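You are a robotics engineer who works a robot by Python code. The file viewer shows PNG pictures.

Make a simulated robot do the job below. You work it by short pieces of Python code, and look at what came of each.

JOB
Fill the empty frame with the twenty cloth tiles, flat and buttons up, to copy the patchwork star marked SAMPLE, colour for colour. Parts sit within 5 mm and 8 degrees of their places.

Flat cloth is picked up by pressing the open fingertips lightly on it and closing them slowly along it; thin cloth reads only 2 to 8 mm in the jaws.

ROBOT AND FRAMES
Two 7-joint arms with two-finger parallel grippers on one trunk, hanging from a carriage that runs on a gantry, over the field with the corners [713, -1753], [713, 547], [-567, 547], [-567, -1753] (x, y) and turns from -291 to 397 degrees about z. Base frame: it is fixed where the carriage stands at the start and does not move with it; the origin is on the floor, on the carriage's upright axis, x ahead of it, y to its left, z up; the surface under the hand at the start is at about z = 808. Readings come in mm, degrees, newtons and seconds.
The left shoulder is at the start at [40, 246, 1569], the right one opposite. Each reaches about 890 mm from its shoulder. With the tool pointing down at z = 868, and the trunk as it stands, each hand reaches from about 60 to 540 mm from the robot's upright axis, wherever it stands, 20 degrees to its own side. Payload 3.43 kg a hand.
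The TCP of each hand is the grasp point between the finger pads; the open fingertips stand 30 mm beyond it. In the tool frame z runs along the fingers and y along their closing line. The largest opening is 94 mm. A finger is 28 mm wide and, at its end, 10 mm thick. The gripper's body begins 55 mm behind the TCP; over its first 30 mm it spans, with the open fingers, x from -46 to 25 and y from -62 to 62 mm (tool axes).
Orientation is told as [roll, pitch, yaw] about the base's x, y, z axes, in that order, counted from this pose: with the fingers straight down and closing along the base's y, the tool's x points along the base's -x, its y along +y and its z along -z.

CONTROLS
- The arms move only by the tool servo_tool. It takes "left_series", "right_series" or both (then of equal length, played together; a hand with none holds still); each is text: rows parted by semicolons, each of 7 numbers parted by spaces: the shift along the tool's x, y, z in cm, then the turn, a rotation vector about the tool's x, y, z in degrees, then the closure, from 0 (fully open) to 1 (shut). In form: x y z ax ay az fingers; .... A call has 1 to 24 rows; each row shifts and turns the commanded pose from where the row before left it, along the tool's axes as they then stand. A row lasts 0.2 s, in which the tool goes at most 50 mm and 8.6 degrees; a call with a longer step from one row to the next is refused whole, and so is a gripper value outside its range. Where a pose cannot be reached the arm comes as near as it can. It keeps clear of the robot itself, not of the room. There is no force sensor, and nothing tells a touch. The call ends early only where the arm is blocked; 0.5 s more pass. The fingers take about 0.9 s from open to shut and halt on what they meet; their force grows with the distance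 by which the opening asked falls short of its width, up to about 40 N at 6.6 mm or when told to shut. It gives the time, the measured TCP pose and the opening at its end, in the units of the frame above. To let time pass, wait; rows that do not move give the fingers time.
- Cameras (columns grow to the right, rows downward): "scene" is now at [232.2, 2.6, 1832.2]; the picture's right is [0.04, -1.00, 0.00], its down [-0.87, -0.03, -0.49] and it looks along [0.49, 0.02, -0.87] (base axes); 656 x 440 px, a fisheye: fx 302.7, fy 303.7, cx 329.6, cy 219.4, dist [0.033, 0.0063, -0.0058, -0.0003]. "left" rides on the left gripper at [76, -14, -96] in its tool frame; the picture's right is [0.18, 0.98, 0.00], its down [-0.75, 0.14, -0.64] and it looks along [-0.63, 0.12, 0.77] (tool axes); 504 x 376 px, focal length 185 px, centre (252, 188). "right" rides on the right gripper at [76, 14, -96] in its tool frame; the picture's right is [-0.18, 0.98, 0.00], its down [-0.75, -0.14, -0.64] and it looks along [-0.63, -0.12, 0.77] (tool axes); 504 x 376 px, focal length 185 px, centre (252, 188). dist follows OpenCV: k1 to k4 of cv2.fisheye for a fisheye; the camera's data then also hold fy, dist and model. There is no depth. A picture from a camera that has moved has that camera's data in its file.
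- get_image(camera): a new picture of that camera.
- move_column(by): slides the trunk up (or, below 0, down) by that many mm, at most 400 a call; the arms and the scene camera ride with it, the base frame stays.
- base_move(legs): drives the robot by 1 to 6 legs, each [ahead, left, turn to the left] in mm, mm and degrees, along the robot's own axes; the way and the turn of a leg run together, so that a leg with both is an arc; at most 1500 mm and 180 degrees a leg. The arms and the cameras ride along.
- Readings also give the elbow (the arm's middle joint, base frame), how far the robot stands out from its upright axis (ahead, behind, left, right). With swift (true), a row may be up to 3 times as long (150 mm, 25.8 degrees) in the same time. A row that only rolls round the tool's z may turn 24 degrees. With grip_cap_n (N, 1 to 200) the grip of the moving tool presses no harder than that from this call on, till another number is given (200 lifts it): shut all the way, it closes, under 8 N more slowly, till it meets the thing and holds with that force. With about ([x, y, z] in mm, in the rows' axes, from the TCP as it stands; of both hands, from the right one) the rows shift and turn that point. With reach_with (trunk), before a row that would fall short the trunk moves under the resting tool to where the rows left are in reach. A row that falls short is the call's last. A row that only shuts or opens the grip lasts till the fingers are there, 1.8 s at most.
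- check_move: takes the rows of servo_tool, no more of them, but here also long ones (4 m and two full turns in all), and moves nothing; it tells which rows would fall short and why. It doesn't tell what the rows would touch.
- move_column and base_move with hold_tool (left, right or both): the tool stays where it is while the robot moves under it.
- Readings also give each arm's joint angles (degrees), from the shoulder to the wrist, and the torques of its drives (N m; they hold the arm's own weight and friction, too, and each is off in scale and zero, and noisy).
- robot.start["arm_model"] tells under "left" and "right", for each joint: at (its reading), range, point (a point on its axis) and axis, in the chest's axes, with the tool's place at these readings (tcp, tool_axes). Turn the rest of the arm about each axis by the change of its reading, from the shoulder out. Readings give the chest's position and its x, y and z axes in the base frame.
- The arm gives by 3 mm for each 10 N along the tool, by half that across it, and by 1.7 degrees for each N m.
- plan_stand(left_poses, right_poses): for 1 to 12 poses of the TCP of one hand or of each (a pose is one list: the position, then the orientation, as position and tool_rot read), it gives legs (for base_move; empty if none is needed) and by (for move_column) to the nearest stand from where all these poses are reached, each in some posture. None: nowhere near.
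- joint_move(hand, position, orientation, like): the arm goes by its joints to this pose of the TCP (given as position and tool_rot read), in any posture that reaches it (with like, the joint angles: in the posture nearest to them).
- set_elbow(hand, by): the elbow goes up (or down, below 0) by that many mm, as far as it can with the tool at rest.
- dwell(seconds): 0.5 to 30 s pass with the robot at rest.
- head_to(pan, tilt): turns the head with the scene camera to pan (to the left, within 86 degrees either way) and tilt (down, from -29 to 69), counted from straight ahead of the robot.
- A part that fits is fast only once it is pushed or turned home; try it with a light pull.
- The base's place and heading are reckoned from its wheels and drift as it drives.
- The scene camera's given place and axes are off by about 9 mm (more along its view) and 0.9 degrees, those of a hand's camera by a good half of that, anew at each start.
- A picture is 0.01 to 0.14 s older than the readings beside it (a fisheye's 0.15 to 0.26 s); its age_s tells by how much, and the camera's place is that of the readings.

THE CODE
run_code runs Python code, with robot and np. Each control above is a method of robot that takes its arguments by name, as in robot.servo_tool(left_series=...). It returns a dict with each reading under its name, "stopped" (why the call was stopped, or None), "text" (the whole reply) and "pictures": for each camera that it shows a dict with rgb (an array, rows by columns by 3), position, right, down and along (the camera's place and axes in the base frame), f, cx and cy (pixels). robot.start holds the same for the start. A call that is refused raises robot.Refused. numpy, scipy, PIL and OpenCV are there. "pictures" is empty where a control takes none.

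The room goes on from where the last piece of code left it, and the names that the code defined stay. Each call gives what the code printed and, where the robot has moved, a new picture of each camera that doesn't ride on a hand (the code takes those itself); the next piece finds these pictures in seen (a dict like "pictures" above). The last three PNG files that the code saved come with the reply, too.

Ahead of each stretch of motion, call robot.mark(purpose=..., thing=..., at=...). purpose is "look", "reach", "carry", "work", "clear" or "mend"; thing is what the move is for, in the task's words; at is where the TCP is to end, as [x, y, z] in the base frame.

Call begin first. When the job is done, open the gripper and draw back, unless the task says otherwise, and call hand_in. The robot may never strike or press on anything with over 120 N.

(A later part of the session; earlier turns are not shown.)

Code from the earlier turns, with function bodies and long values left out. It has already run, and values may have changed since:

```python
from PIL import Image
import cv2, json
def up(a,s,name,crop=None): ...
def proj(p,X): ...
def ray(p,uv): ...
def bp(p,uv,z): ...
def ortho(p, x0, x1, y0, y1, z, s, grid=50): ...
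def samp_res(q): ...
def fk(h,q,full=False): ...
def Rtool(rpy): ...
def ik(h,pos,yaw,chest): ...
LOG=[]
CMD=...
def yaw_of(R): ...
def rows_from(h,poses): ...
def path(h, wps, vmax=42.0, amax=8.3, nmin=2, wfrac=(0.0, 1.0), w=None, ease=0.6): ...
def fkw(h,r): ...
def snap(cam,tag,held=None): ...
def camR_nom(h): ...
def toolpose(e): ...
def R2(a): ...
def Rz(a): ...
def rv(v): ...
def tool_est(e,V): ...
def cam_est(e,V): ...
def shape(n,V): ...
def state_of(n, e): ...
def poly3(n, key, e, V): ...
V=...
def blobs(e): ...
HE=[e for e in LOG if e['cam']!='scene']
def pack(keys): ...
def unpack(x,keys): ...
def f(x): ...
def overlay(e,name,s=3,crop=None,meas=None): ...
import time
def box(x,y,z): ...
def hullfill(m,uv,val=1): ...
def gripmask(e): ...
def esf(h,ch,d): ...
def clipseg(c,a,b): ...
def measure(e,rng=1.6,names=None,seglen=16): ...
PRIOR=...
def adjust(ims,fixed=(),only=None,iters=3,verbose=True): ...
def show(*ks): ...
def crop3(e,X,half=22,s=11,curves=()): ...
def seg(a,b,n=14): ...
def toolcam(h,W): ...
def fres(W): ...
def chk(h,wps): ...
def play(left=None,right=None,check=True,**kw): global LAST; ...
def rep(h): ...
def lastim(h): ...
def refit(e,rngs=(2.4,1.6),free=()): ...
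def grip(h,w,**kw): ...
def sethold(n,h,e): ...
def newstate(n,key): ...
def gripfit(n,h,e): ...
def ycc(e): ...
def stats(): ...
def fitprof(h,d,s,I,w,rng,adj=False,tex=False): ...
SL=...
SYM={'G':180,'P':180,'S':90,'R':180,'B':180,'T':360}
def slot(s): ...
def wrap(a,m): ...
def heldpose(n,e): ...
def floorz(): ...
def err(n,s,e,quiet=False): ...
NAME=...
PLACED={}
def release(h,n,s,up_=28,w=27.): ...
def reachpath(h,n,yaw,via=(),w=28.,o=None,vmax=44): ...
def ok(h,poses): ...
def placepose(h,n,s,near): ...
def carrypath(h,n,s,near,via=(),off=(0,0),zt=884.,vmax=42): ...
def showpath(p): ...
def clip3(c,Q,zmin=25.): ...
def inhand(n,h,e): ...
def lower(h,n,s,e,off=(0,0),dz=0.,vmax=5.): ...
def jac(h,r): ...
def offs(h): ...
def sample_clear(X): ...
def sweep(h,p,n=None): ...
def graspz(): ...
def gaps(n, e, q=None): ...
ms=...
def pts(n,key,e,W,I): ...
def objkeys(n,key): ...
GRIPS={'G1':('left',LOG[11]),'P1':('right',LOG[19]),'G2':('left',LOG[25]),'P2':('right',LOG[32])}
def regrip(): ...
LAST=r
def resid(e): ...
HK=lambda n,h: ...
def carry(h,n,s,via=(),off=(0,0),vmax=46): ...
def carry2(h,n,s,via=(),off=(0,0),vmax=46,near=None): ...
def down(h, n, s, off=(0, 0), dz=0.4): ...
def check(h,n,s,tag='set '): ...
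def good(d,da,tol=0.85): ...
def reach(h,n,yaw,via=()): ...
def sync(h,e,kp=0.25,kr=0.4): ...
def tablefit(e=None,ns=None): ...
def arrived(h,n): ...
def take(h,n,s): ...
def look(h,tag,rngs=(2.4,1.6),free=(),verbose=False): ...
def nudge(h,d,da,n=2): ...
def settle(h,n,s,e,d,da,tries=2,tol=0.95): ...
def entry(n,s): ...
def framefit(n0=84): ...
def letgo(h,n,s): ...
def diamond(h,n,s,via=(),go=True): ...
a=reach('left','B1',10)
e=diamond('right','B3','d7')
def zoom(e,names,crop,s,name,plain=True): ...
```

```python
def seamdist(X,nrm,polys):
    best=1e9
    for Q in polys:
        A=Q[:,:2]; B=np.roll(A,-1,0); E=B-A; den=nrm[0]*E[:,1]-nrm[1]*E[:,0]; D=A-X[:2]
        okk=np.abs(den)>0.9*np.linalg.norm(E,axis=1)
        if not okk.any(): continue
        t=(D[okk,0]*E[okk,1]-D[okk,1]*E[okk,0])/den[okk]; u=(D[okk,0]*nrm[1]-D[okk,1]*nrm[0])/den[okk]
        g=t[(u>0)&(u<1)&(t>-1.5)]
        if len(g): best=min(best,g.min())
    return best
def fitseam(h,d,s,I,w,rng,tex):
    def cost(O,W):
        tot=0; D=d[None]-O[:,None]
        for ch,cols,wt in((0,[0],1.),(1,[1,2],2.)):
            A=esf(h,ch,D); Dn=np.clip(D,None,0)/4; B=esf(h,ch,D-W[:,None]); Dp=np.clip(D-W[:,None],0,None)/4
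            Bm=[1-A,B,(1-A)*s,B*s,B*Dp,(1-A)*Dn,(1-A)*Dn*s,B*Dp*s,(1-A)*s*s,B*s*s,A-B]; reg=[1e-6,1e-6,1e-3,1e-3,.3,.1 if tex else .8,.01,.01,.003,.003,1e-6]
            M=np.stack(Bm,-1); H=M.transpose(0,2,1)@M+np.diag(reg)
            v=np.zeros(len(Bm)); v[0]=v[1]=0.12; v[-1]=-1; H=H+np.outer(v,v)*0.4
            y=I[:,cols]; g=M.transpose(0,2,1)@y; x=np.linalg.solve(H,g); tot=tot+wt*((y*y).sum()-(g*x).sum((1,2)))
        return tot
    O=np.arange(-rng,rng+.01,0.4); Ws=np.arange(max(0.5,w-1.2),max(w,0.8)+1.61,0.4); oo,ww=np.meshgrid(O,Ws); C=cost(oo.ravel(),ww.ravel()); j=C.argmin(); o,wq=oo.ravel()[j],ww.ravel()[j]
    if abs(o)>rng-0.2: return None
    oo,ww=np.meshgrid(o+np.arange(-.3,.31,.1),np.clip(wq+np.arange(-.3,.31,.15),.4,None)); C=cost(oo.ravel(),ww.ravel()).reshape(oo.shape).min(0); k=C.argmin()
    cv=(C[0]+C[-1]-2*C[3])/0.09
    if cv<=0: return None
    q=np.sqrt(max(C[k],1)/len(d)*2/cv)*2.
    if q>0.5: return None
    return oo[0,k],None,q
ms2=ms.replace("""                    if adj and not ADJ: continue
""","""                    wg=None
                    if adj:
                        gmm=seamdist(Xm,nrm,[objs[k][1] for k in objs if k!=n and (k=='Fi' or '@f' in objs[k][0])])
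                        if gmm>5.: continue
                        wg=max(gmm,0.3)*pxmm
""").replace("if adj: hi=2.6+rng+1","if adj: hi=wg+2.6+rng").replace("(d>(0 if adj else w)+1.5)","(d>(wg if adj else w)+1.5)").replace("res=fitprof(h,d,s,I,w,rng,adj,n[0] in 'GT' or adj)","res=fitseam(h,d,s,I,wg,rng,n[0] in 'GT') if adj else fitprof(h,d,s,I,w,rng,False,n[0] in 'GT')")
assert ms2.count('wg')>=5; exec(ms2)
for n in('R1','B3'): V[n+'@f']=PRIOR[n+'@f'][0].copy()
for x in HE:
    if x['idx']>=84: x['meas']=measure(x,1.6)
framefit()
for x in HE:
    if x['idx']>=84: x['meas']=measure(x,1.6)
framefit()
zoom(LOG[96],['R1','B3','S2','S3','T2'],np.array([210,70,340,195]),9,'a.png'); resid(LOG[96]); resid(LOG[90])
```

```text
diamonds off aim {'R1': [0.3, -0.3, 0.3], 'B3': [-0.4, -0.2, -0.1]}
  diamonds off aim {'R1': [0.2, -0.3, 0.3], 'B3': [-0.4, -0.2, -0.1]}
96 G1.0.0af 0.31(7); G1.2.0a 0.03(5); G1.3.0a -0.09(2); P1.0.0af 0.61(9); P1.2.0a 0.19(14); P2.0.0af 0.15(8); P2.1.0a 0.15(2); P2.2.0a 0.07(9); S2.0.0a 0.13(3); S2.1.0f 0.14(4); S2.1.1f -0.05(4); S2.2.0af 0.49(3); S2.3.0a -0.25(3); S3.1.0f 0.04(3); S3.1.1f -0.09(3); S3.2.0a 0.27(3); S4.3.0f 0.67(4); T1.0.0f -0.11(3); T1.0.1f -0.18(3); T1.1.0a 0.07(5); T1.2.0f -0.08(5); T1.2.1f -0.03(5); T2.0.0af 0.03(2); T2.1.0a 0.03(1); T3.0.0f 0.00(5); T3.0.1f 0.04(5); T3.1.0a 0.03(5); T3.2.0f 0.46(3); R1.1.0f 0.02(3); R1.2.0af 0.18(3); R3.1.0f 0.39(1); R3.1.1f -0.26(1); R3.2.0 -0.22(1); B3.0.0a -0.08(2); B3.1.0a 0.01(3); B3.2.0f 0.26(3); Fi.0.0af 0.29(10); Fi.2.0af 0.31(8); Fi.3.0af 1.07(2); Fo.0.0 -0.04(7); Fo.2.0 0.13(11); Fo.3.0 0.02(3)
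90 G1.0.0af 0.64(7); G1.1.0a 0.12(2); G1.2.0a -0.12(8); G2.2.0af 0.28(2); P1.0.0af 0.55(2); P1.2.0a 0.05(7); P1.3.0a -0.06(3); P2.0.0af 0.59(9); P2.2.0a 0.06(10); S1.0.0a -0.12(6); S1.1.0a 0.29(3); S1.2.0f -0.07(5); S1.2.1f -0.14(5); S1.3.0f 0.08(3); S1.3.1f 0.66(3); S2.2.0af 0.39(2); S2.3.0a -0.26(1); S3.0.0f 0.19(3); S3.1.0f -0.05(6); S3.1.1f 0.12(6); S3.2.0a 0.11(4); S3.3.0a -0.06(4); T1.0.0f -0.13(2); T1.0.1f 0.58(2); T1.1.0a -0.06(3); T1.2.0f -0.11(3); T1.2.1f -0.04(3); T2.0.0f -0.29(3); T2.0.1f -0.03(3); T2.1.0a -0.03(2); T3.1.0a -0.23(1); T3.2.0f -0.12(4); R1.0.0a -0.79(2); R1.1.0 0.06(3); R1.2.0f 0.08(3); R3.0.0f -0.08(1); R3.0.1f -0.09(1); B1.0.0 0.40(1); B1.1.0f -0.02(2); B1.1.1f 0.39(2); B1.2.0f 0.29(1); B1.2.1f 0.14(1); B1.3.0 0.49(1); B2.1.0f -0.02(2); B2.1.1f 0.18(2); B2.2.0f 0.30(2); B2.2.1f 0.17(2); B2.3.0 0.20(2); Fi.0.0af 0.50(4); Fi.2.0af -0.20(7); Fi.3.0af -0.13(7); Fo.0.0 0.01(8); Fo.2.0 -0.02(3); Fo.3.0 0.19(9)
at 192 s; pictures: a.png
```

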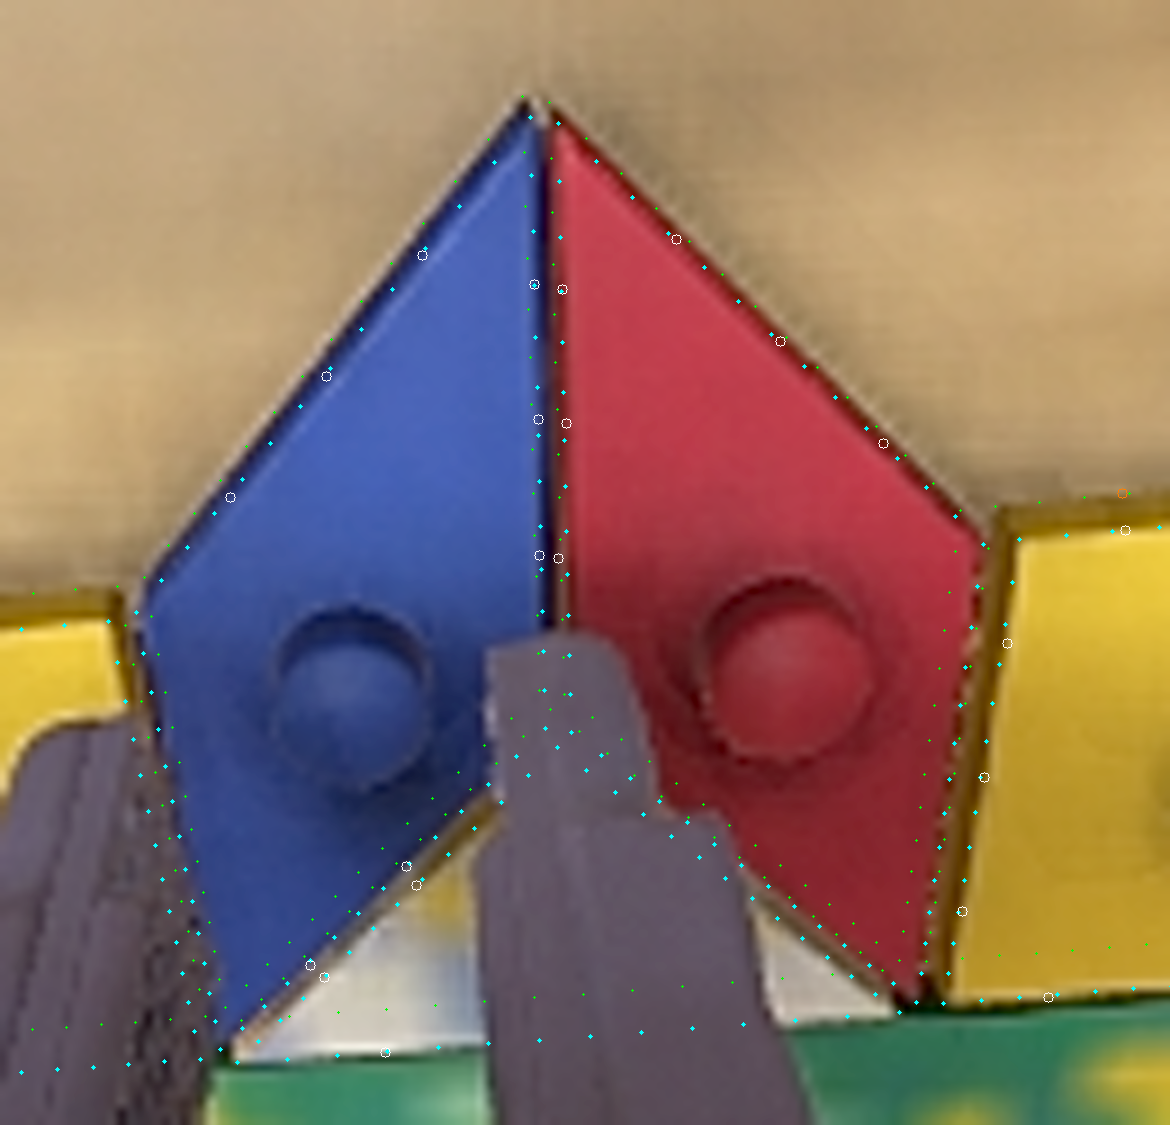

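```python
t0=time.time()
for x in HE:
    if 16<=x['idx']<84: x['meas']=measure(x,1.6)
adjust(HE,iters=2); regrip(); show('frame','fsz','he_left','he_right'); print(time.time()-t0)
print({k:np.r_[V[k+'@f'][:2]-slot(s)[:2],wrap(V[k+'@f'][2]-slot(s)[2],SYM[k[0]])].round(1).tolist() for k,s in PLACED.items()})
p=reachpath('right','R3',-20,vmax=46); print('clearance',sweep('right',p))
b=reach('right','R3',-20); overlay(b,'r.png',2,meas=b['meas'])
```

```text
n 9806 median |res| px 0.155 last step 0.049
frame [ 553.06 -102.98   -0.06] +- [0.07 0.07 0.02]
fsz [279.86 314.55] +- [0.12 0.13]
he_left [ 1.23 -2.75  3.5   0.44 -0.23  0.02  0.39] +- [0.14 0.11 0.12 0.02 0.02 0.03 0.11]
he_right [-1.18  3.06  4.55 -0.11 -0.35  0.3   0.63] +- [0.13 0.1  0.12 0.02 0.02 0.03 0.1 ]
38.39565587043762
{'G1': [0.1, 0.3, 0.0], 'P1': [0.1, -0.1, -0.1], 'G2': [-0.4, 0.3, -0.0], 'P2': [0.3, 0.3, 0.1], 'S2': [-0.7, 0.7, 0.0], 'S3': [-0.4, -0.6, 0.1], 'S1': [-0.7, 0.5, -0.2], 'S4': [-0.6, -0.6, 0.1], 'T1': [-0.6, 0.6, -0.1], 'T4': [-0.1, -1.3, 0.1], 'T2': [0.4, -0.4, 0.2], 'T3': [-0.4, -0.2, -0.1], 'R1': [0.2, -0.3, 0.3], 'B3': [-0.4, -0.2, -0.1]}
clearance 3.4
Traceback (most recent call last):
  File "code60", line 8, in <module>
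    b=reach('right','R3',-20); overlay(b,'r.png',2,meas=b['meas'])
  File "code47", line 3, in reach
    p=reachpath(h,n,yaw,via,vmax=46); sw=sweep(h,p); assert sw>20,sw
                                                            ^^^^^
AssertionError: 3.4
at 192 s; pictures: none, as the robot has not moved
```

```python
assert np.linalg.norm(CMD['right']['p'][:2]-V['R3'][:2])<5
e=diamond('left','B1','d1')
overlay(e,'l.png',4,crop=(90,20,410,260),meas=e['meas'])
```

```text
Traceback (most recent call last):
  File "code61", line 2, in <module>
    assert np.linalg.norm(CMD['right']['p'][:2]-V['R3'][:2])<5
           ^^^^^^^^^^^^^^^^^^^^^^^^^^^^^^^^^^^^^^^^^^^^^^^^^^^
AssertionError
at 192 s; pictures: none, as the robot has not moved
```

```python
for y in (5,12,20):
    p=reachpath('right','R3',y,via=[[680,-270,882,y]],vmax=46); print(y,'clearance',sweep('right',p),ok('right',p)[:80],chk('right',[[744,-310,875,y],[744,-310,840,y],[744,-310,875,y],[660,-235,884,y+23],[574,-154,880,y+46],[574,-154,848,y+46]])['text'][:150])
p=reachpath('right','R3',15,via=[[680,-270,882,13]],vmax=46)
b=reach('right','R3',15,via=[[680,-270,882,13]]); overlay(b,'r.png',2,meas=b['meas'])
```

```text
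5 clearance 14.9 every row is in reach every row is in reach
12 clearance 14.8 every row is in reach every row is in reach
20 clearance 16.3 every row is in reach every row is in reach
Traceback (most recent call last):
  File "code62", line 5, in <module>
    b=reach('right','R3',15,via=[[680,-270,882,13]]); overlay(b,'r.png',2,meas=b['meas'])
  File "code47", line 3, in reach
    p=reachpath(h,n,yaw,via,vmax=46); sw=sweep(h,p); assert sw>20,sw
                                                            ^^^^^
AssertionError: 15.2
at 192 s; pictures: scene
```

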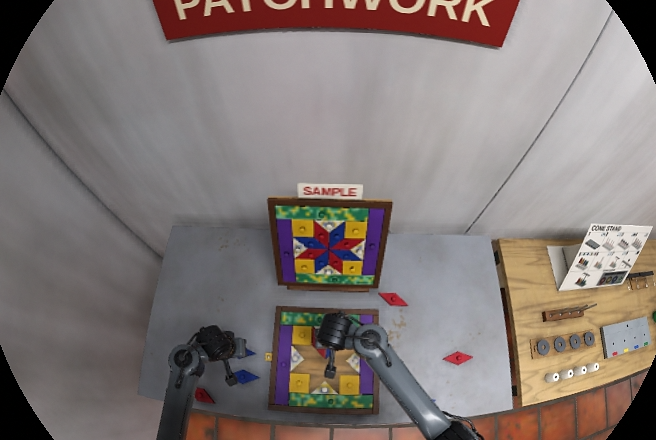

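```python
def sample_clear(X):
    X=np.atleast_2d(X); front=np.maximum(776,776+(X[:,2]-826)*0.486)
    d=np.linalg.norm(np.clip(np.c_[(front-X[:,0])*0.9,np.maximum(X[:,1]-58,-264-X[:,1]),X[:,2]-1150],0,None),axis=1)
    d2=np.linalg.norm(np.clip(np.c_[758-X[:,0],np.maximum(X[:,1]-33,-238-X[:,1]),X[:,2]-828],0,None),axis=1)
    return min(d.min(),d2.min(),(974-X[:,0]).min())
print(sweep('right',p))
b=reach('right','R3',15,via=[[680,-270,882,13]]); overlay(b,'r.png',2,meas=b['meas'])
e=diamond('left','B1','d1')
overlay(e,'l.png',4,crop=(90,20,410,260),meas=e['meas'])
```

```text
25.7
  right t 194.7 cmd [ 744.6 -309.9  839.9] 15.0 meas-cmd [-0.9 -0.7  2. ] rot [-0.1, 0.0, 14.9] w 27.2 q [ 17  10 -16  63 -46 -71  42] cz 1463.8
  pic 97 at R3 n 54 res 0.21 im [ 0.48 -0.14 -0.06  0.02 -0.01 -0.02] est-cmd [-1.25 -0.63  1.43] rot [ 0.04 -0.05 -0.16]
  hand off the button [-1.3 -0.1  1.1] tile [ 744.6 -309.9   66.8] [0.04 0.06 0.05] n 9
  at aim {'P2': 2.3, 'S2': 1.8, 'T1': 2.7, 'R1': 3.0} entry ((np.float64(-1.0), np.float64(-1.0)), {'P2': 3.3, 'S2': 2.8, 'T1': 2.7, 'R1': 3.0, 'B3': 4.3})
  left t 196.6 cmd [559.1 157.3 840.1] 10.0 meas-cmd [-1.4 -0.7  2.5] rot [0.3, -0.1, 10.1] w 14.3 q [-20  10   3  98 -42 -74  52] cz 1463.8
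  shift on closing [0.65 0.29 0.19] in hand [  2.21  -0.25  79.67 -34.16  -0.17  -0.05] n 12
  left t 199.2 cmd [570.9 -52.4 862.6] -12.23 meas-cmd [ 1.5 -1.2 -0.9] rot [0.1, 0.0, -12.3] w 14.3 q [ -5   9 -33  93 -36 -82  57] cz 1463.8
  pic 99 over B1 n 165 res 0.22 im [-0.84  0.1  -0.02  0.02 -0.01  0.09] est-cmd [ 0.57 -0.88 -0.49] rot [ 0.11 -0.04  0.03]
  slip [ 0.15  0.1  -0.01  0.01  0.    0.  ]
  to go [  0.23   1.76 -11.92] turn -0.02 corners above floor [11.9 11.9 12.  11.9]
  gaps {'P2': 4.1, 'S2': 2.1, 'T1': 3.7, 'R1': 1.9, 'B3': 3.2}
  diamonds off aim {'R1': [0.2, -0.3, 0.3], 'B3': [-0.5, -0.0, -0.0]}
  at aim {'P2': 2.3, 'S2': 1.8, 'T1': 2.7, 'R1': 3.0} entry ((np.float64(-1.0), np.float64(-1.0)), {'P2': 3.3, 'S2': 2.8, 'T1': 2.7, 'R1': 3.0, 'B3': 4.2})
  to go [  0.23   1.75 -11.92] turn -0.02 corners above floor [11.9 11.9 12.  11.9]
  gaps {'P2': 4.0, 'S2': 2.1, 'T1': 3.7, 'R1': 1.9, 'B3': 3.1}
  left t 200.5 cmd [571.1 -50.6 850.8] -12.25 meas-cmd [ 0.3 -2.1 -0.7] rot [0.1, 0.0, -12.3] w 14.3 q [ -4  10 -35  90 -37 -80  61] cz 1463.4
  pic 100 low B1 n 151 res 0.23 im [ 0.2   0.55 -0.33  0.11 -0.06 -0.01] est-cmd [ 0.94 -0.77 -1.25] rot [ 0.17 -0.06  0.07]
  slip [ 0.17 -0.11  0.22  0.03 -0.03 -0.  ]
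  to go [-0.36  0.06  0.64] turn -0.27 corners above floor [-0.6 -0.7 -0.6 -0.6]
  gaps {'P2': 2.3, 'S2': 1.5, 'T1': 2.7, 'R1': 2.7, 'B3': 4.4}
  left t 202.2 cmd [571.1 -50.6 878.8] -12.25 meas-cmd [ 1.3 -0.1 -0.7] rot [0.1, 0.1, -12.3] w 27.2 q [ -7   8 -30  96 -40 -85  59] cz 1463.4
  pic 101 left B1 n 170 res 0.21 im [-0.14 -0.33  0.03 -0.04 -0.05  0.09] est-cmd [ 1.15 -0.09 -1.45] rot [ 0.07 -0.03  0.05]
  moved on release [-0.8  -0.19 -0.78] off its aim [-0.44 -0.25] -0.51 n 8
  diamonds off aim {'R1': [0.2, -0.3, 0.3], 'B3': [-0.5, 0.1, 0.1], 'B1': [-0.4, -0.1, -0.3]}
  gaps {'P2': 2.5, 'S2': 1.9, 'T1': 2.4, 'R1': 3.2}
at 202 s; pictures: scene, r.png, l.png
```

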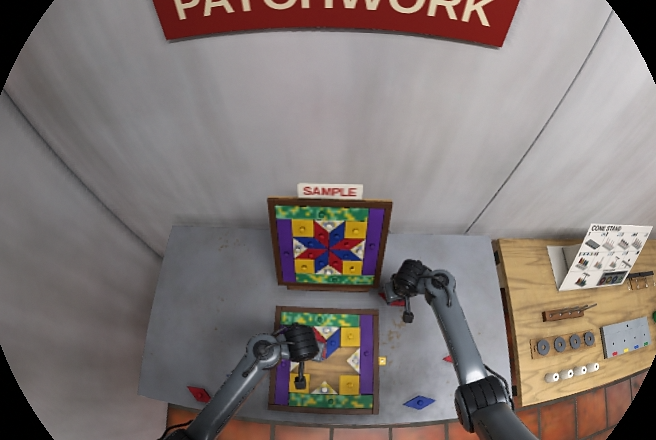

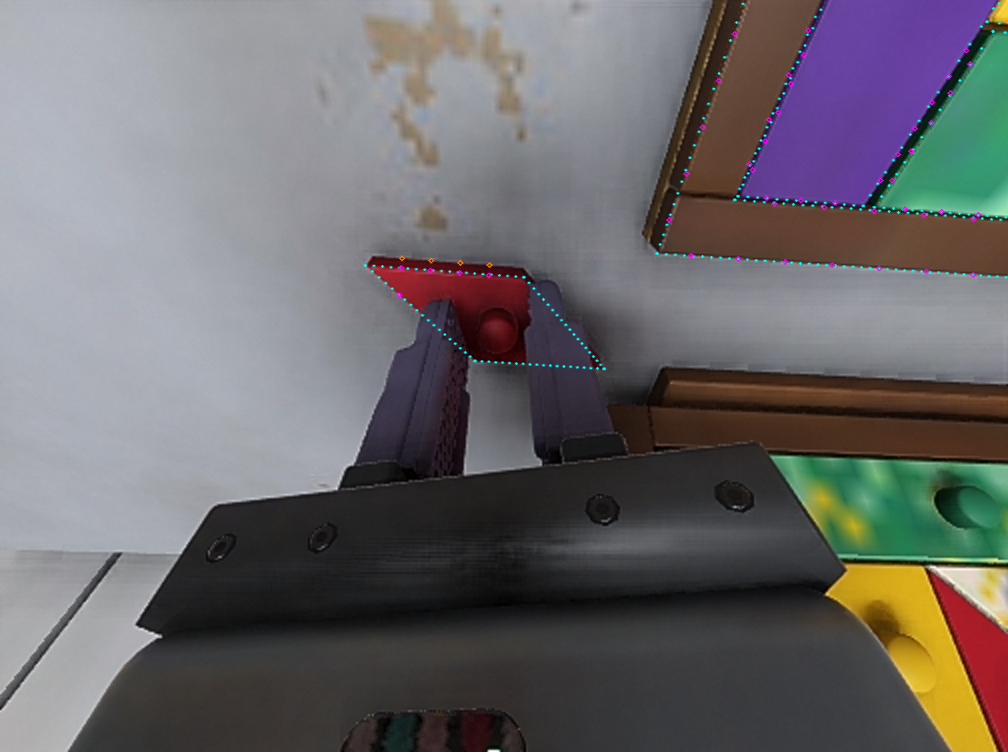

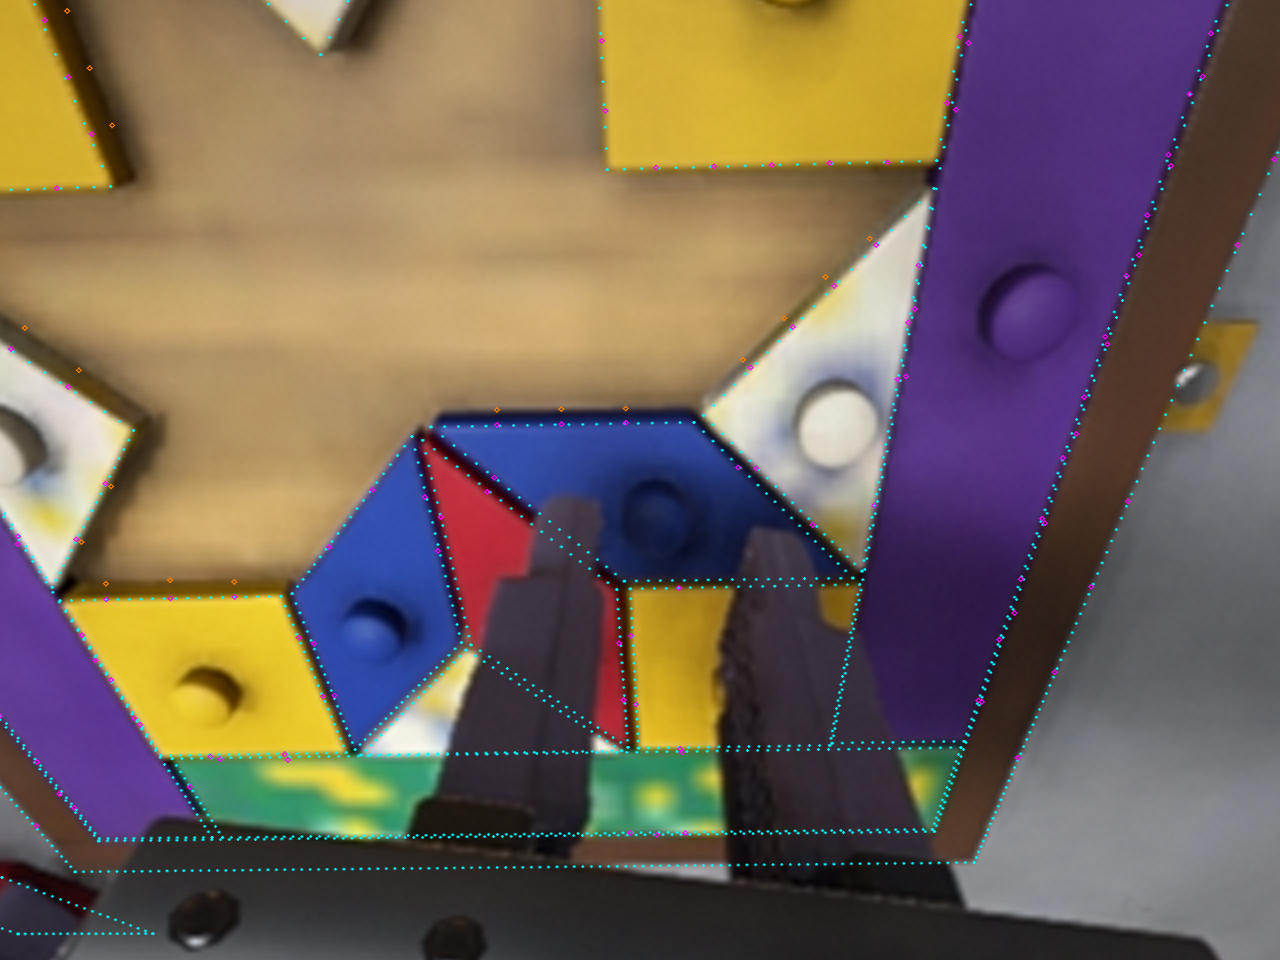

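```python
a=reach('left','B2',10); overlay(a,'l.png',2,meas=a['meas'])
e=diamond('right','R3','d6')
overlay(e,'r.png',4,crop=(90,20,410,260),meas=e['meas'])
```

```text
left t 204.3 cmd [484.9 138.7 839.9] 10.0 meas-cmd [-0.9 -0.6  1.8] rot [0.1, 0.0, 10.0] w 27.2 q [-31  18  -6 106 -37 -69  60] cz 1463.4
  pic 102 at B2 n 109 res 0.37 im [-0.04  0.26 -0.32  0.    0.06 -0.02] est-cmd [-0.51  0.05  1.54] rot [ 0.02  0.07 -0.03]
  hand off the button [-0.4 -0.   1.6] tile [484.9 138.7  93.2] [0.03 0.06 0.04] n 9
  at aim {'P1': 2.1, 'S3': 2.1, 'T3': 2.1, 'R1': 4.4, 'B3': 2.3} entry ((np.float64(0.0), np.float64(0.0)), {'P1': 2.1, 'S3': 2.1, 'T3': 2.1, 'R1': 4.4, 'B3': 2.3})
  right t 205.6 cmd [ 744.6 -309.9  839.9] 15.0 meas-cmd [-1.  -0.7  2. ] rot [-0.1, 0.0, 14.9] w 14.0 q [ 17  10 -16  63 -46 -71  43] cz 1463.4
  shift on closing [ 0.18  0.   -0.08] in hand [  1.5   -0.06  51.86 -33.54  -0.03   0.02] n 12
Traceback (most recent call last):
  File "code64", line 3, in <module>
    e=diamond('right','R3','d6')
  File "code57", line 11, in diamond
    e=carry2(h,n,s,via=via,off=off); framefit(); off=entry(n,s); d,da=err(n,s,e); print('  gaps',gaps(n,e))
  File "code46", line 8, in carry2
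    p=carrypath(h,n,s,near,via=via,off=off,vmax=vmax); sw=sweep(h,p,n); assert sw>20,sw
                                                                               ^^^^^
AssertionError: 9.1
at 206 s; pictures: scene, l.png
```

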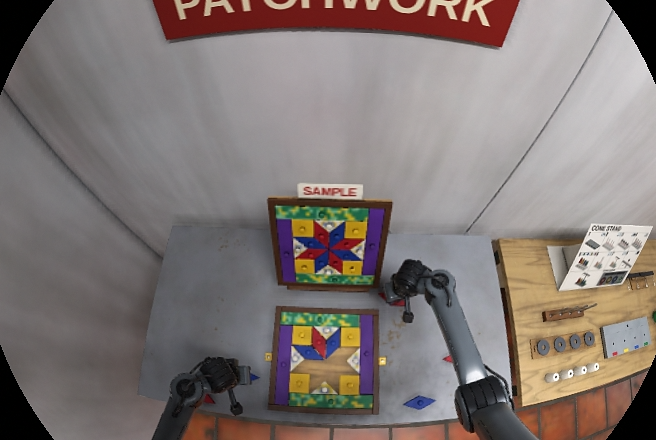

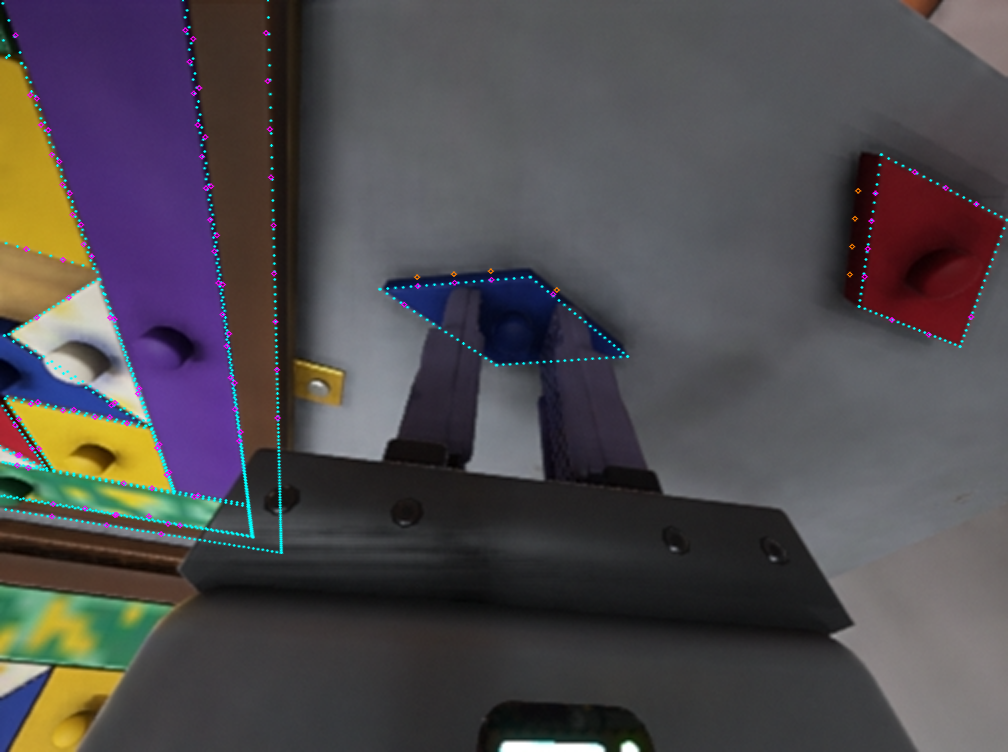

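```python
h,n,s='right','R3','d6'; key=HK(n,h); off=entry(n,s)
p=carrypath(h,n,s,60,via=[[680,-285,884,27]],off=off,vmax=46); print([sweep(h,[x],n) for x in p])
assert min(sweep(h,[x],n) for x in p)>=9 and sweep(h,p[4:],n)>20
play(right=p); e=look(h,'over '+n,rngs=(3.,2.,1.6),free=[key]); print('  slip',(V[key]-PRIOR[key][0]).round(2))
framefit(); off=entry(n,s); d,da=err(n,s,e); print('  gaps',gaps(n,e))
overlay(e,'r.png',4,crop=(90,20,410,260),meas=e['meas'])
```

```text
at aim {'P1': 2.1, 'S3': 2.1, 'T3': 2.1, 'R1': 4.4, 'B3': 2.3} entry ((np.float64(0.0), np.float64(0.0)), {'P1': 2.1, 'S3': 2.1, 'T3': 2.1, 'R1': 4.4, 'B3': 2.3})
[np.float64(9.2), np.float64(10.8), np.float64(20.1), np.float64(30.1), np.float64(57.7), np.float64(79.7), np.float64(93.1), np.float64(108.8), np.float64(125.6), np.float64(139.1), np.float64(147.6), np.float64(144.6), np.float64(140.2)]
  right t 208.6 cmd [ 573.1 -155.2  862. ] 60.58 meas-cmd [-0.9  1.3 -0.3] rot [-0.1, -0.2, 60.5] w 14.0 q [  5  10 -41  86 -59 -77  38] cz 1464.3
  pic 104 over R3 n 183 res 0.23 im [ 0.85  1.16 -0.01 -0.11  0.04  0.03] est-cmd [-0.68  1.53 -0.7 ] rot [-0.   -0.14 -0.08]
  slip [ 0.05 -0.05 -0.19  0.01  0.02  0.  ]
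  diamonds off aim {'R1': [0.2, -0.3, 0.3], 'B3': [-0.5, 0.1, 0.1], 'B1': [-0.6, -0.3, -0.3]}
  at aim {'P1': 2.1, 'S3': 2.1, 'T3': 2.1, 'R1': 4.4, 'B3': 2.3} entry ((np.float64(0.0), np.float64(0.0)), {'P1': 2.1, 'S3': 2.1, 'T3': 2.1, 'R1': 4.4, 'B3': 2.3})
  to go [  0.51  -1.54 -11.71] turn 0.27 corners above floor [11.6 11.7 11.8 11.8]
  gaps {'P1': 3.5, 'S3': 2.7, 'T3': 2.8, 'R1': 3.4, 'B3': 1.3, 'B1': 3.6}
at 209 s; pictures: scene, r.png
```

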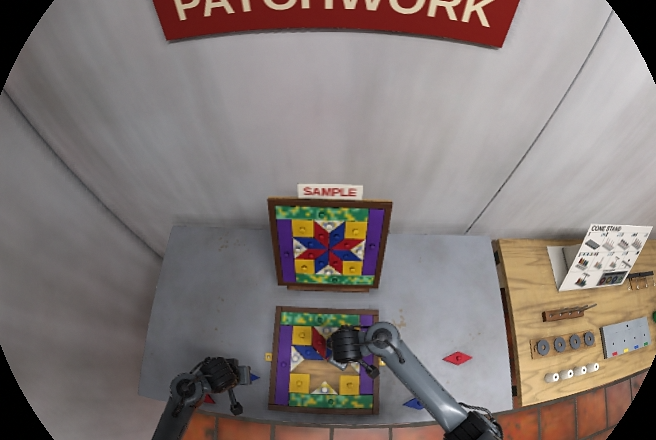

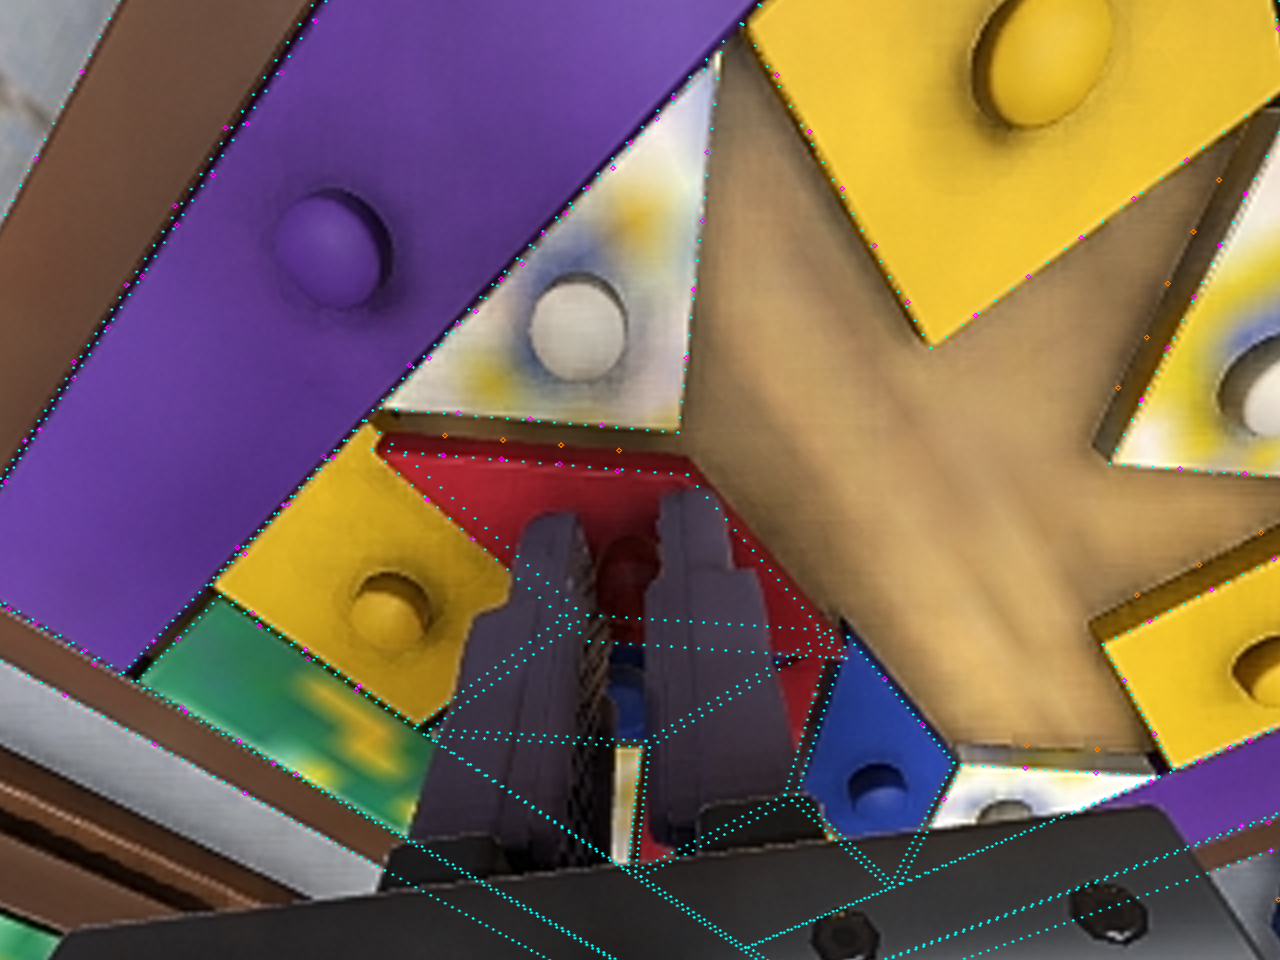

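```python
e,d,da=down(h,n,s,off=(0,0),dz=0.1); e=settle(h,n,s,e,d,da,tol=0.85)
overlay(e,'r.png',4,crop=(90,20,410,260),meas=e['meas'])
if 'R3' in PLACED:
    b=reach('right','R4',-10); overlay(b,'r2.png',2,meas=b['meas'])
```

```text
right t 209.7 cmd [ 573.6 -156.7  850.4] 60.86 meas-cmd [-2.6  1.1  4.2] rot [-0.8, 0.5, 60.9] w 14.0 q [  6  11 -44  85 -56 -76  38] cz 1465.7
  pic 105 low R3 n 164 res 0.23 im [ 1.25  0.54 -0.12  0.03  0.05  0.01] est-cmd [-0.21  1.2   4.06] rot [-0.81 -0.45  0.05]
  slip [ 0.04 -0.3   0.45  0.04 -0.04  0.08]
  to go [-0.9   1.05 -4.88] turn -0.77 corners above floor [3.9 4.9 5.8 4.9]
  gaps {'P1': 1.4, 'S3': 0.7, 'T3': 2.0, 'B3': 2.4}
NOT RELEASED
at 210 s; pictures: scene, r.png
```

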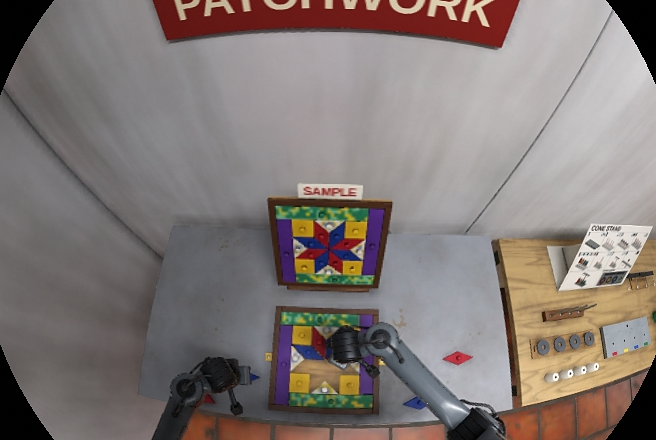

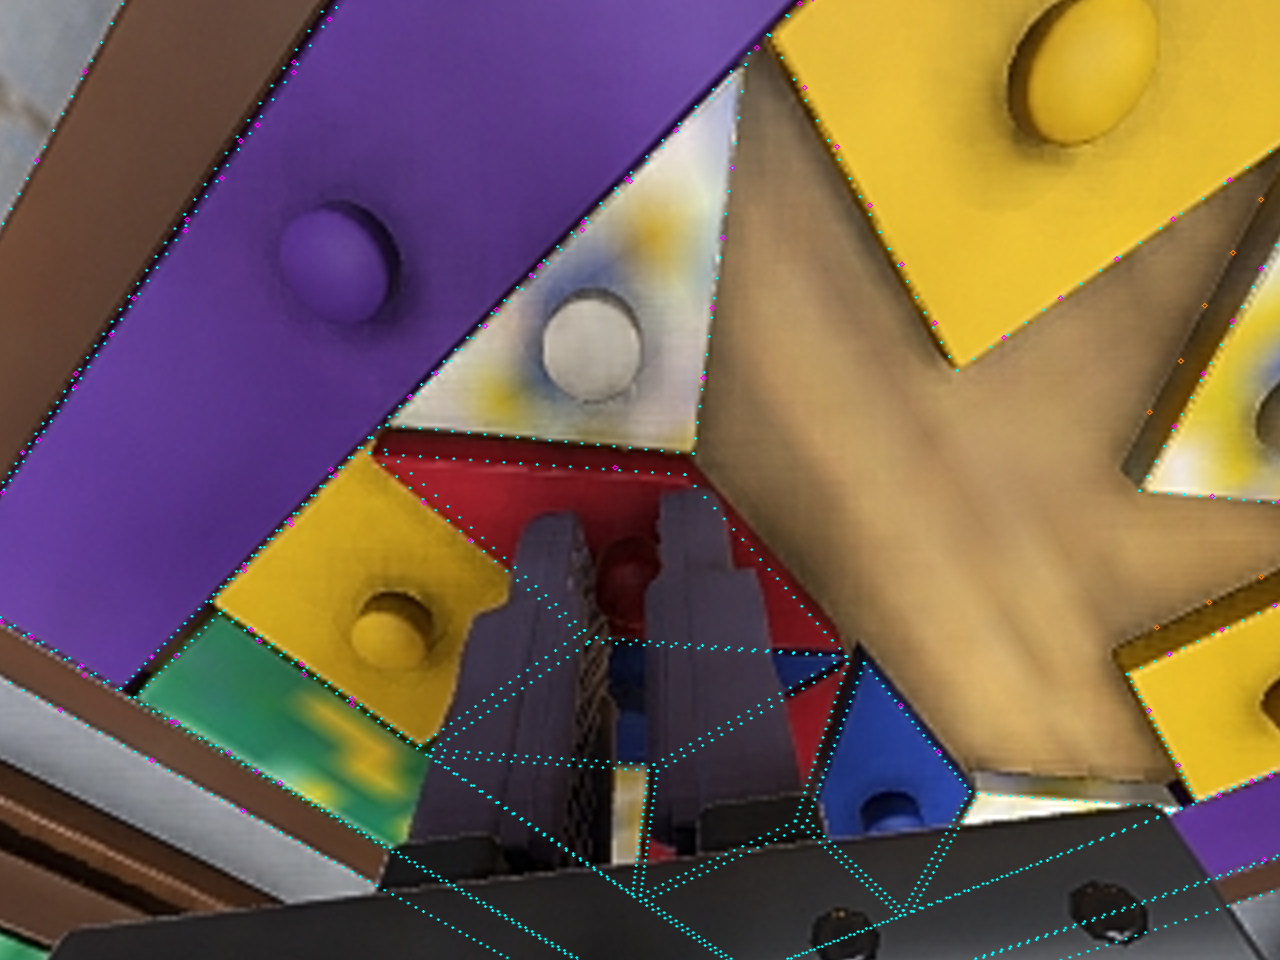

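```python
robot.mark(purpose='mend',thing=NAME['R'],at=[*slot('d6')[:2].round(1).tolist(),850.])
pr=PRIOR[key]; v104=PRIOR[key][0].copy()
PRIOR[key]=(pr[0],[.5,.5,1.,.5,3,3]); refit(e,(2.6,2.),free=[key]); print((V[key]-pr[0]).round(2)); err(n,s,e); print(gaps(n,e)); resid(e)
print(LAST['right_joint torques'],LOG[104]['r']['right_joint torques'])
crop=np.array([170,110,320,200]); 
zoom(LOG[105],['R3','S3','T3','B3'],crop,9,'a.png')
g=lambda x:np.clip(255*(x/255.)**0.7,0,255).astype(np.uint8)
up(np.vstack([g(LOG[i]['pic']['rgb'][115:195,170:320]) for i in(103,104,105)]),6,'b.png')
```

```text
pic 105 low R3 n 171 res 0.24 im [ 1.26  0.55 -0.14  0.03  0.04  0.01] est-cmd [-0.2   1.22  4.03] rot [-0.8  -0.46  0.05]
[-0.22 -0.52 -0.35  0.17  0.67  3.43]
  to go [-0.67  1.73 -5.  ] turn -0.02 corners above floor [2.7 6.1 7.3 3.9]
{'P1': 0.9, 'S3': 1.2, 'T3': 2.0, 'B3': 2.5}
105 G1.0.0af 0.21(3); G1.1.0af -0.04(1); G1.2.0a -0.03(3); G2.2.0af -0.01(9); G2.3.0a -0.40(3); P1.0.0a -0.07(14); P1.0.0 -0.24(1); P1.2.0a 0.22(12); P1.3.0a -0.18(3); P2.0.0af 0.48(5); P2.2.0a 0.21(7); S1.0.0a -0.40(2); S1.1.0a 0.22(2); S1.2.0f -0.09(5); S1.2.1f -0.58(5); S1.3.0f 0.32(2); S3.2.0af 0.55(3); S3.3.0a 0.08(3); S4.0.0 0.09(5); S4.1.0a 0.06(2); S4.2.0af 0.70(2); S4.3.0f 0.61(5); T3.0.0 0.03(4); T3.1.0af 0.16(6); T4.0.0 0.22(3); T4.1.0a -0.01(4); T4.2.0f -0.27(5); T4.2.1f -0.11(5); R2.2.0f 0.01(1); R2.2.1f -2.14(1); R3.1.0f -0.61(4); R3.2.0 -0.07(2); B1.1.0f -0.15(2); B2.1.0f -1.45(1); B2.1.1f -0.01(1); B2.2.0f -0.75(1); B2.2.1f -0.01(1); B2.3.0 -0.06(1); Fi.0.0af -0.32(8); Fi.2.0af 1.93(4); Fi.3.0af -0.10(4); Fo.0.0 -0.22(4); Fo.2.0 -0.06(7); Fo.3.0 0.01(5)
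[8.08, -0.93, 3.12, 3.95, 0.52, 0.32, -0.07] [8.66, -3.69, 2.91, 8.44, 0.2, 0.24, 0.03]
at 210 s; pictures: a.png, b.png
```

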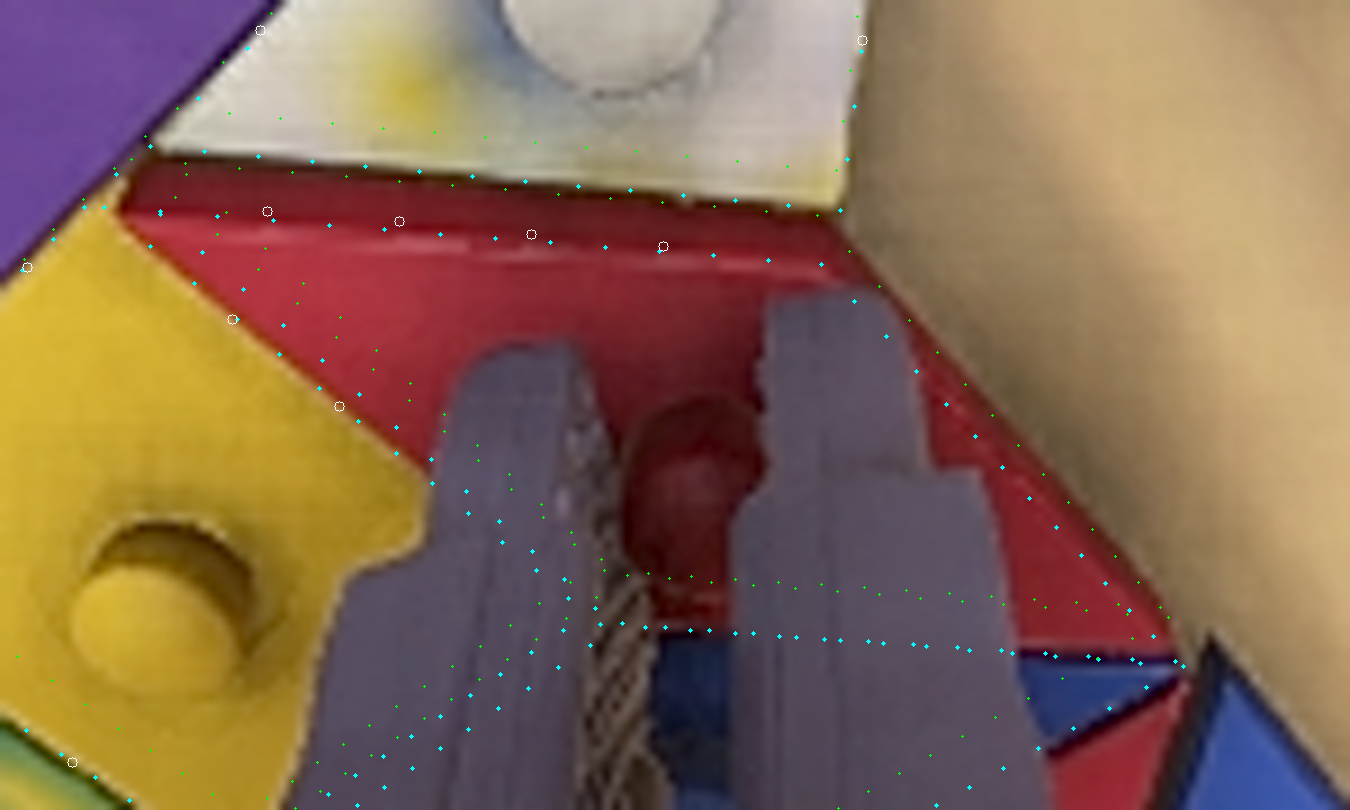

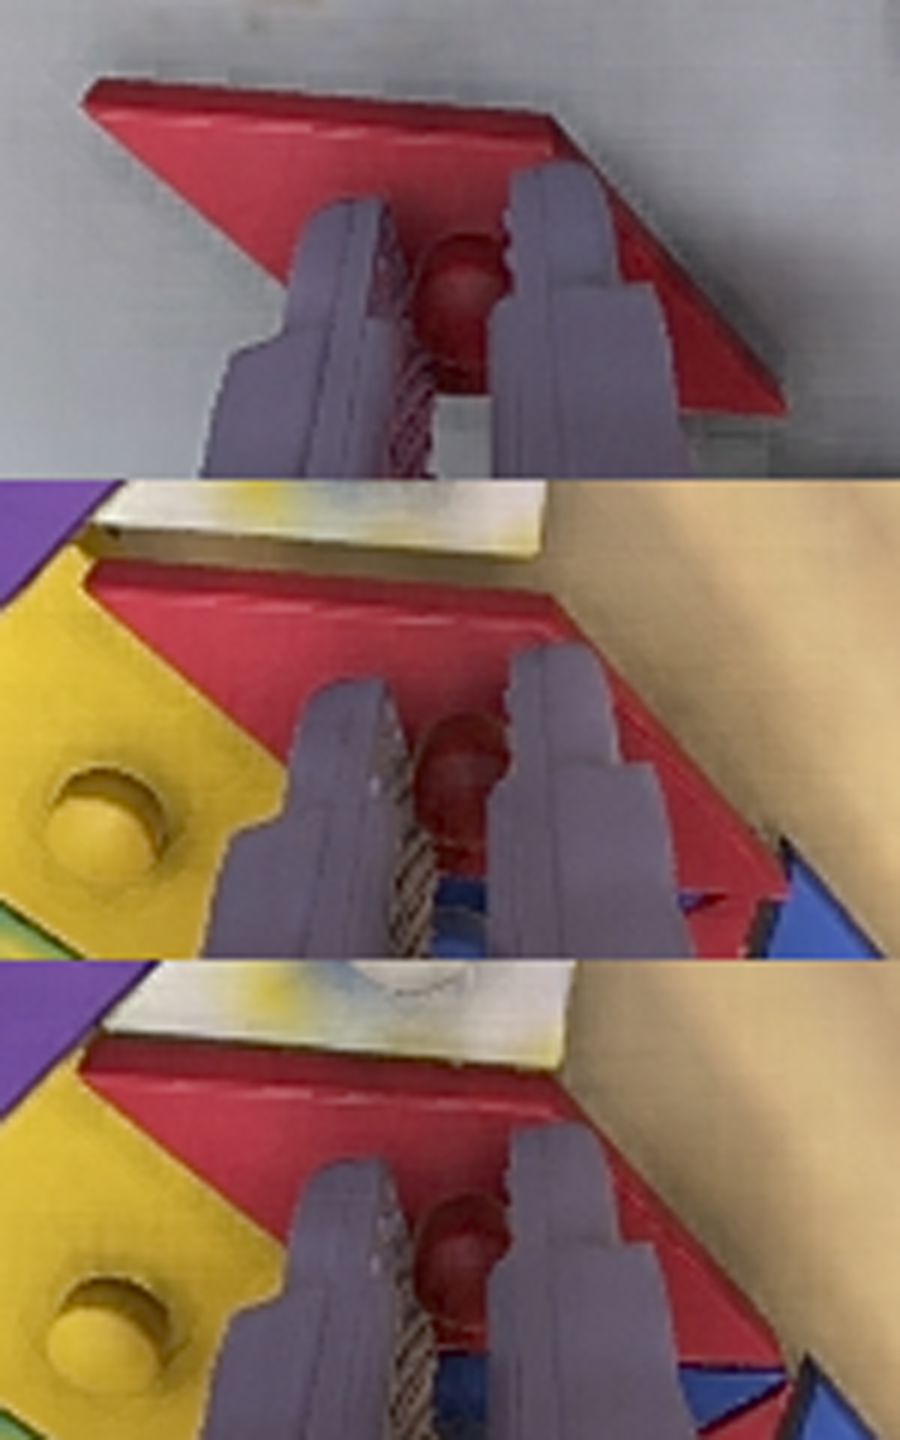

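```python
c=CMD[h]; R_=c['R'].copy(); p0=c['p'].copy()
play(right=[(p0+[0,0,4.],R_,0.),(p0+[-0.4,0.7,7.],R_,0.),(p0+[-1.,1.8,8.],R_,0.),(p0+[-1.,1.8,8.],R_,0.)],check=False)
k2=key; V[key]=pr[0].copy()
e=look(h,'eased R3',rngs=(2.6,2.),free=[key]); print((V[key]-pr[0]).round(2)); framefit(); d,da=err(n,s,e); print(gaps(n,e)); resid(e)
zoom(e,['R3','S3','T3','B3'],crop,9,'a.png')
up(np.vstack([g(LOG[i]['pic']['rgb'][115:195,170:320]) for i in(103,104,106)]),6,'b.png')
```

```text
right t 210.6 cmd [ 572.6 -154.9  858.4] 60.86 meas-cmd [ 0.5  0.5 -0.3] rot [-0.1, -0.2, 61.0] w 14.0 q [  5  11 -42  86 -58 -76  38] cz 1465.4
  pic 106 eased R3 n 168 res 0.23 im [ 0.55  0.87  0.02 -0.06  0.03  0.02] est-cmd [ 0.01  0.48 -0.35] rot [ 0.06 -0.13  0.16]
[-0.06  0.09  0.42 -0.06 -0.49  2.2 ]
  diamonds off aim {'R1': [0.2, -0.3, 0.3], 'B3': [-0.5, 0.1, 0.1], 'B1': [-0.6, -0.3, -0.3]}
  to go [ 0.59 -0.47 -8.38] turn -0.87 corners above floor [ 6.8  8.9 10.   7.9]
{'P1': 3.2, 'S3': 2.0, 'T3': 2.2, 'B3': 2.1, 'B1': 4.4}
106 G1.0.0af 0.29(3); G1.1.0af -0.06(2); G1.2.0a -0.02(3); G2.2.0af 0.56(7); G2.3.0a -0.40(3); P1.0.0a -0.07(11); P1.2.0a 0.15(12); P1.3.0a -0.27(3); P2.0.0af 0.51(5); P2.2.0a 0.05(7); P2.3.0a -0.17(1); S1.0.0a -0.40(2); S1.1.0a 0.30(2); S1.2.0f -0.15(4); S1.2.1f -0.51(4); S1.3.0f 0.21(2); S3.2.0af 0.24(3); S3.3.0a 0.01(3); S4.0.0 0.00(5); S4.1.0a 0.07(2); S4.2.0af 0.60(2); S4.3.0f 0.58(5); T1.2.0f -0.39(2); T1.2.1f -0.95(2); T3.0.0 0.11(4); T3.1.0af 0.25(6); T4.0.0 0.21(3); T4.1.0a 0.01(4); T4.2.0f -0.23(5); T4.2.1f -0.14(5); R2.2.0f 0.23(1); R2.2.1f -2.59(1); R2.3.0f 0.86(1); R2.3.1f 2.29(1); R3.1.0f -0.01(2); R3.2.0 0.01(2); B1.1.0f -0.08(2); B2.1.0f -1.45(1); B2.1.1f 0.01(1); B2.2.0f -0.90(1); B2.2.1f -0.15(1); B2.3.0 -0.18(1); Fi.0.0af -0.20(8); Fi.2.0af 2.00(4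); Fi.3.0af -0.07(4); Fo.0.0 -0.21(3); Fo.2.0 -0.15(7); Fo.3.0 0.03(5)
at 211 s; pictures: scene, a.png, b.png
```

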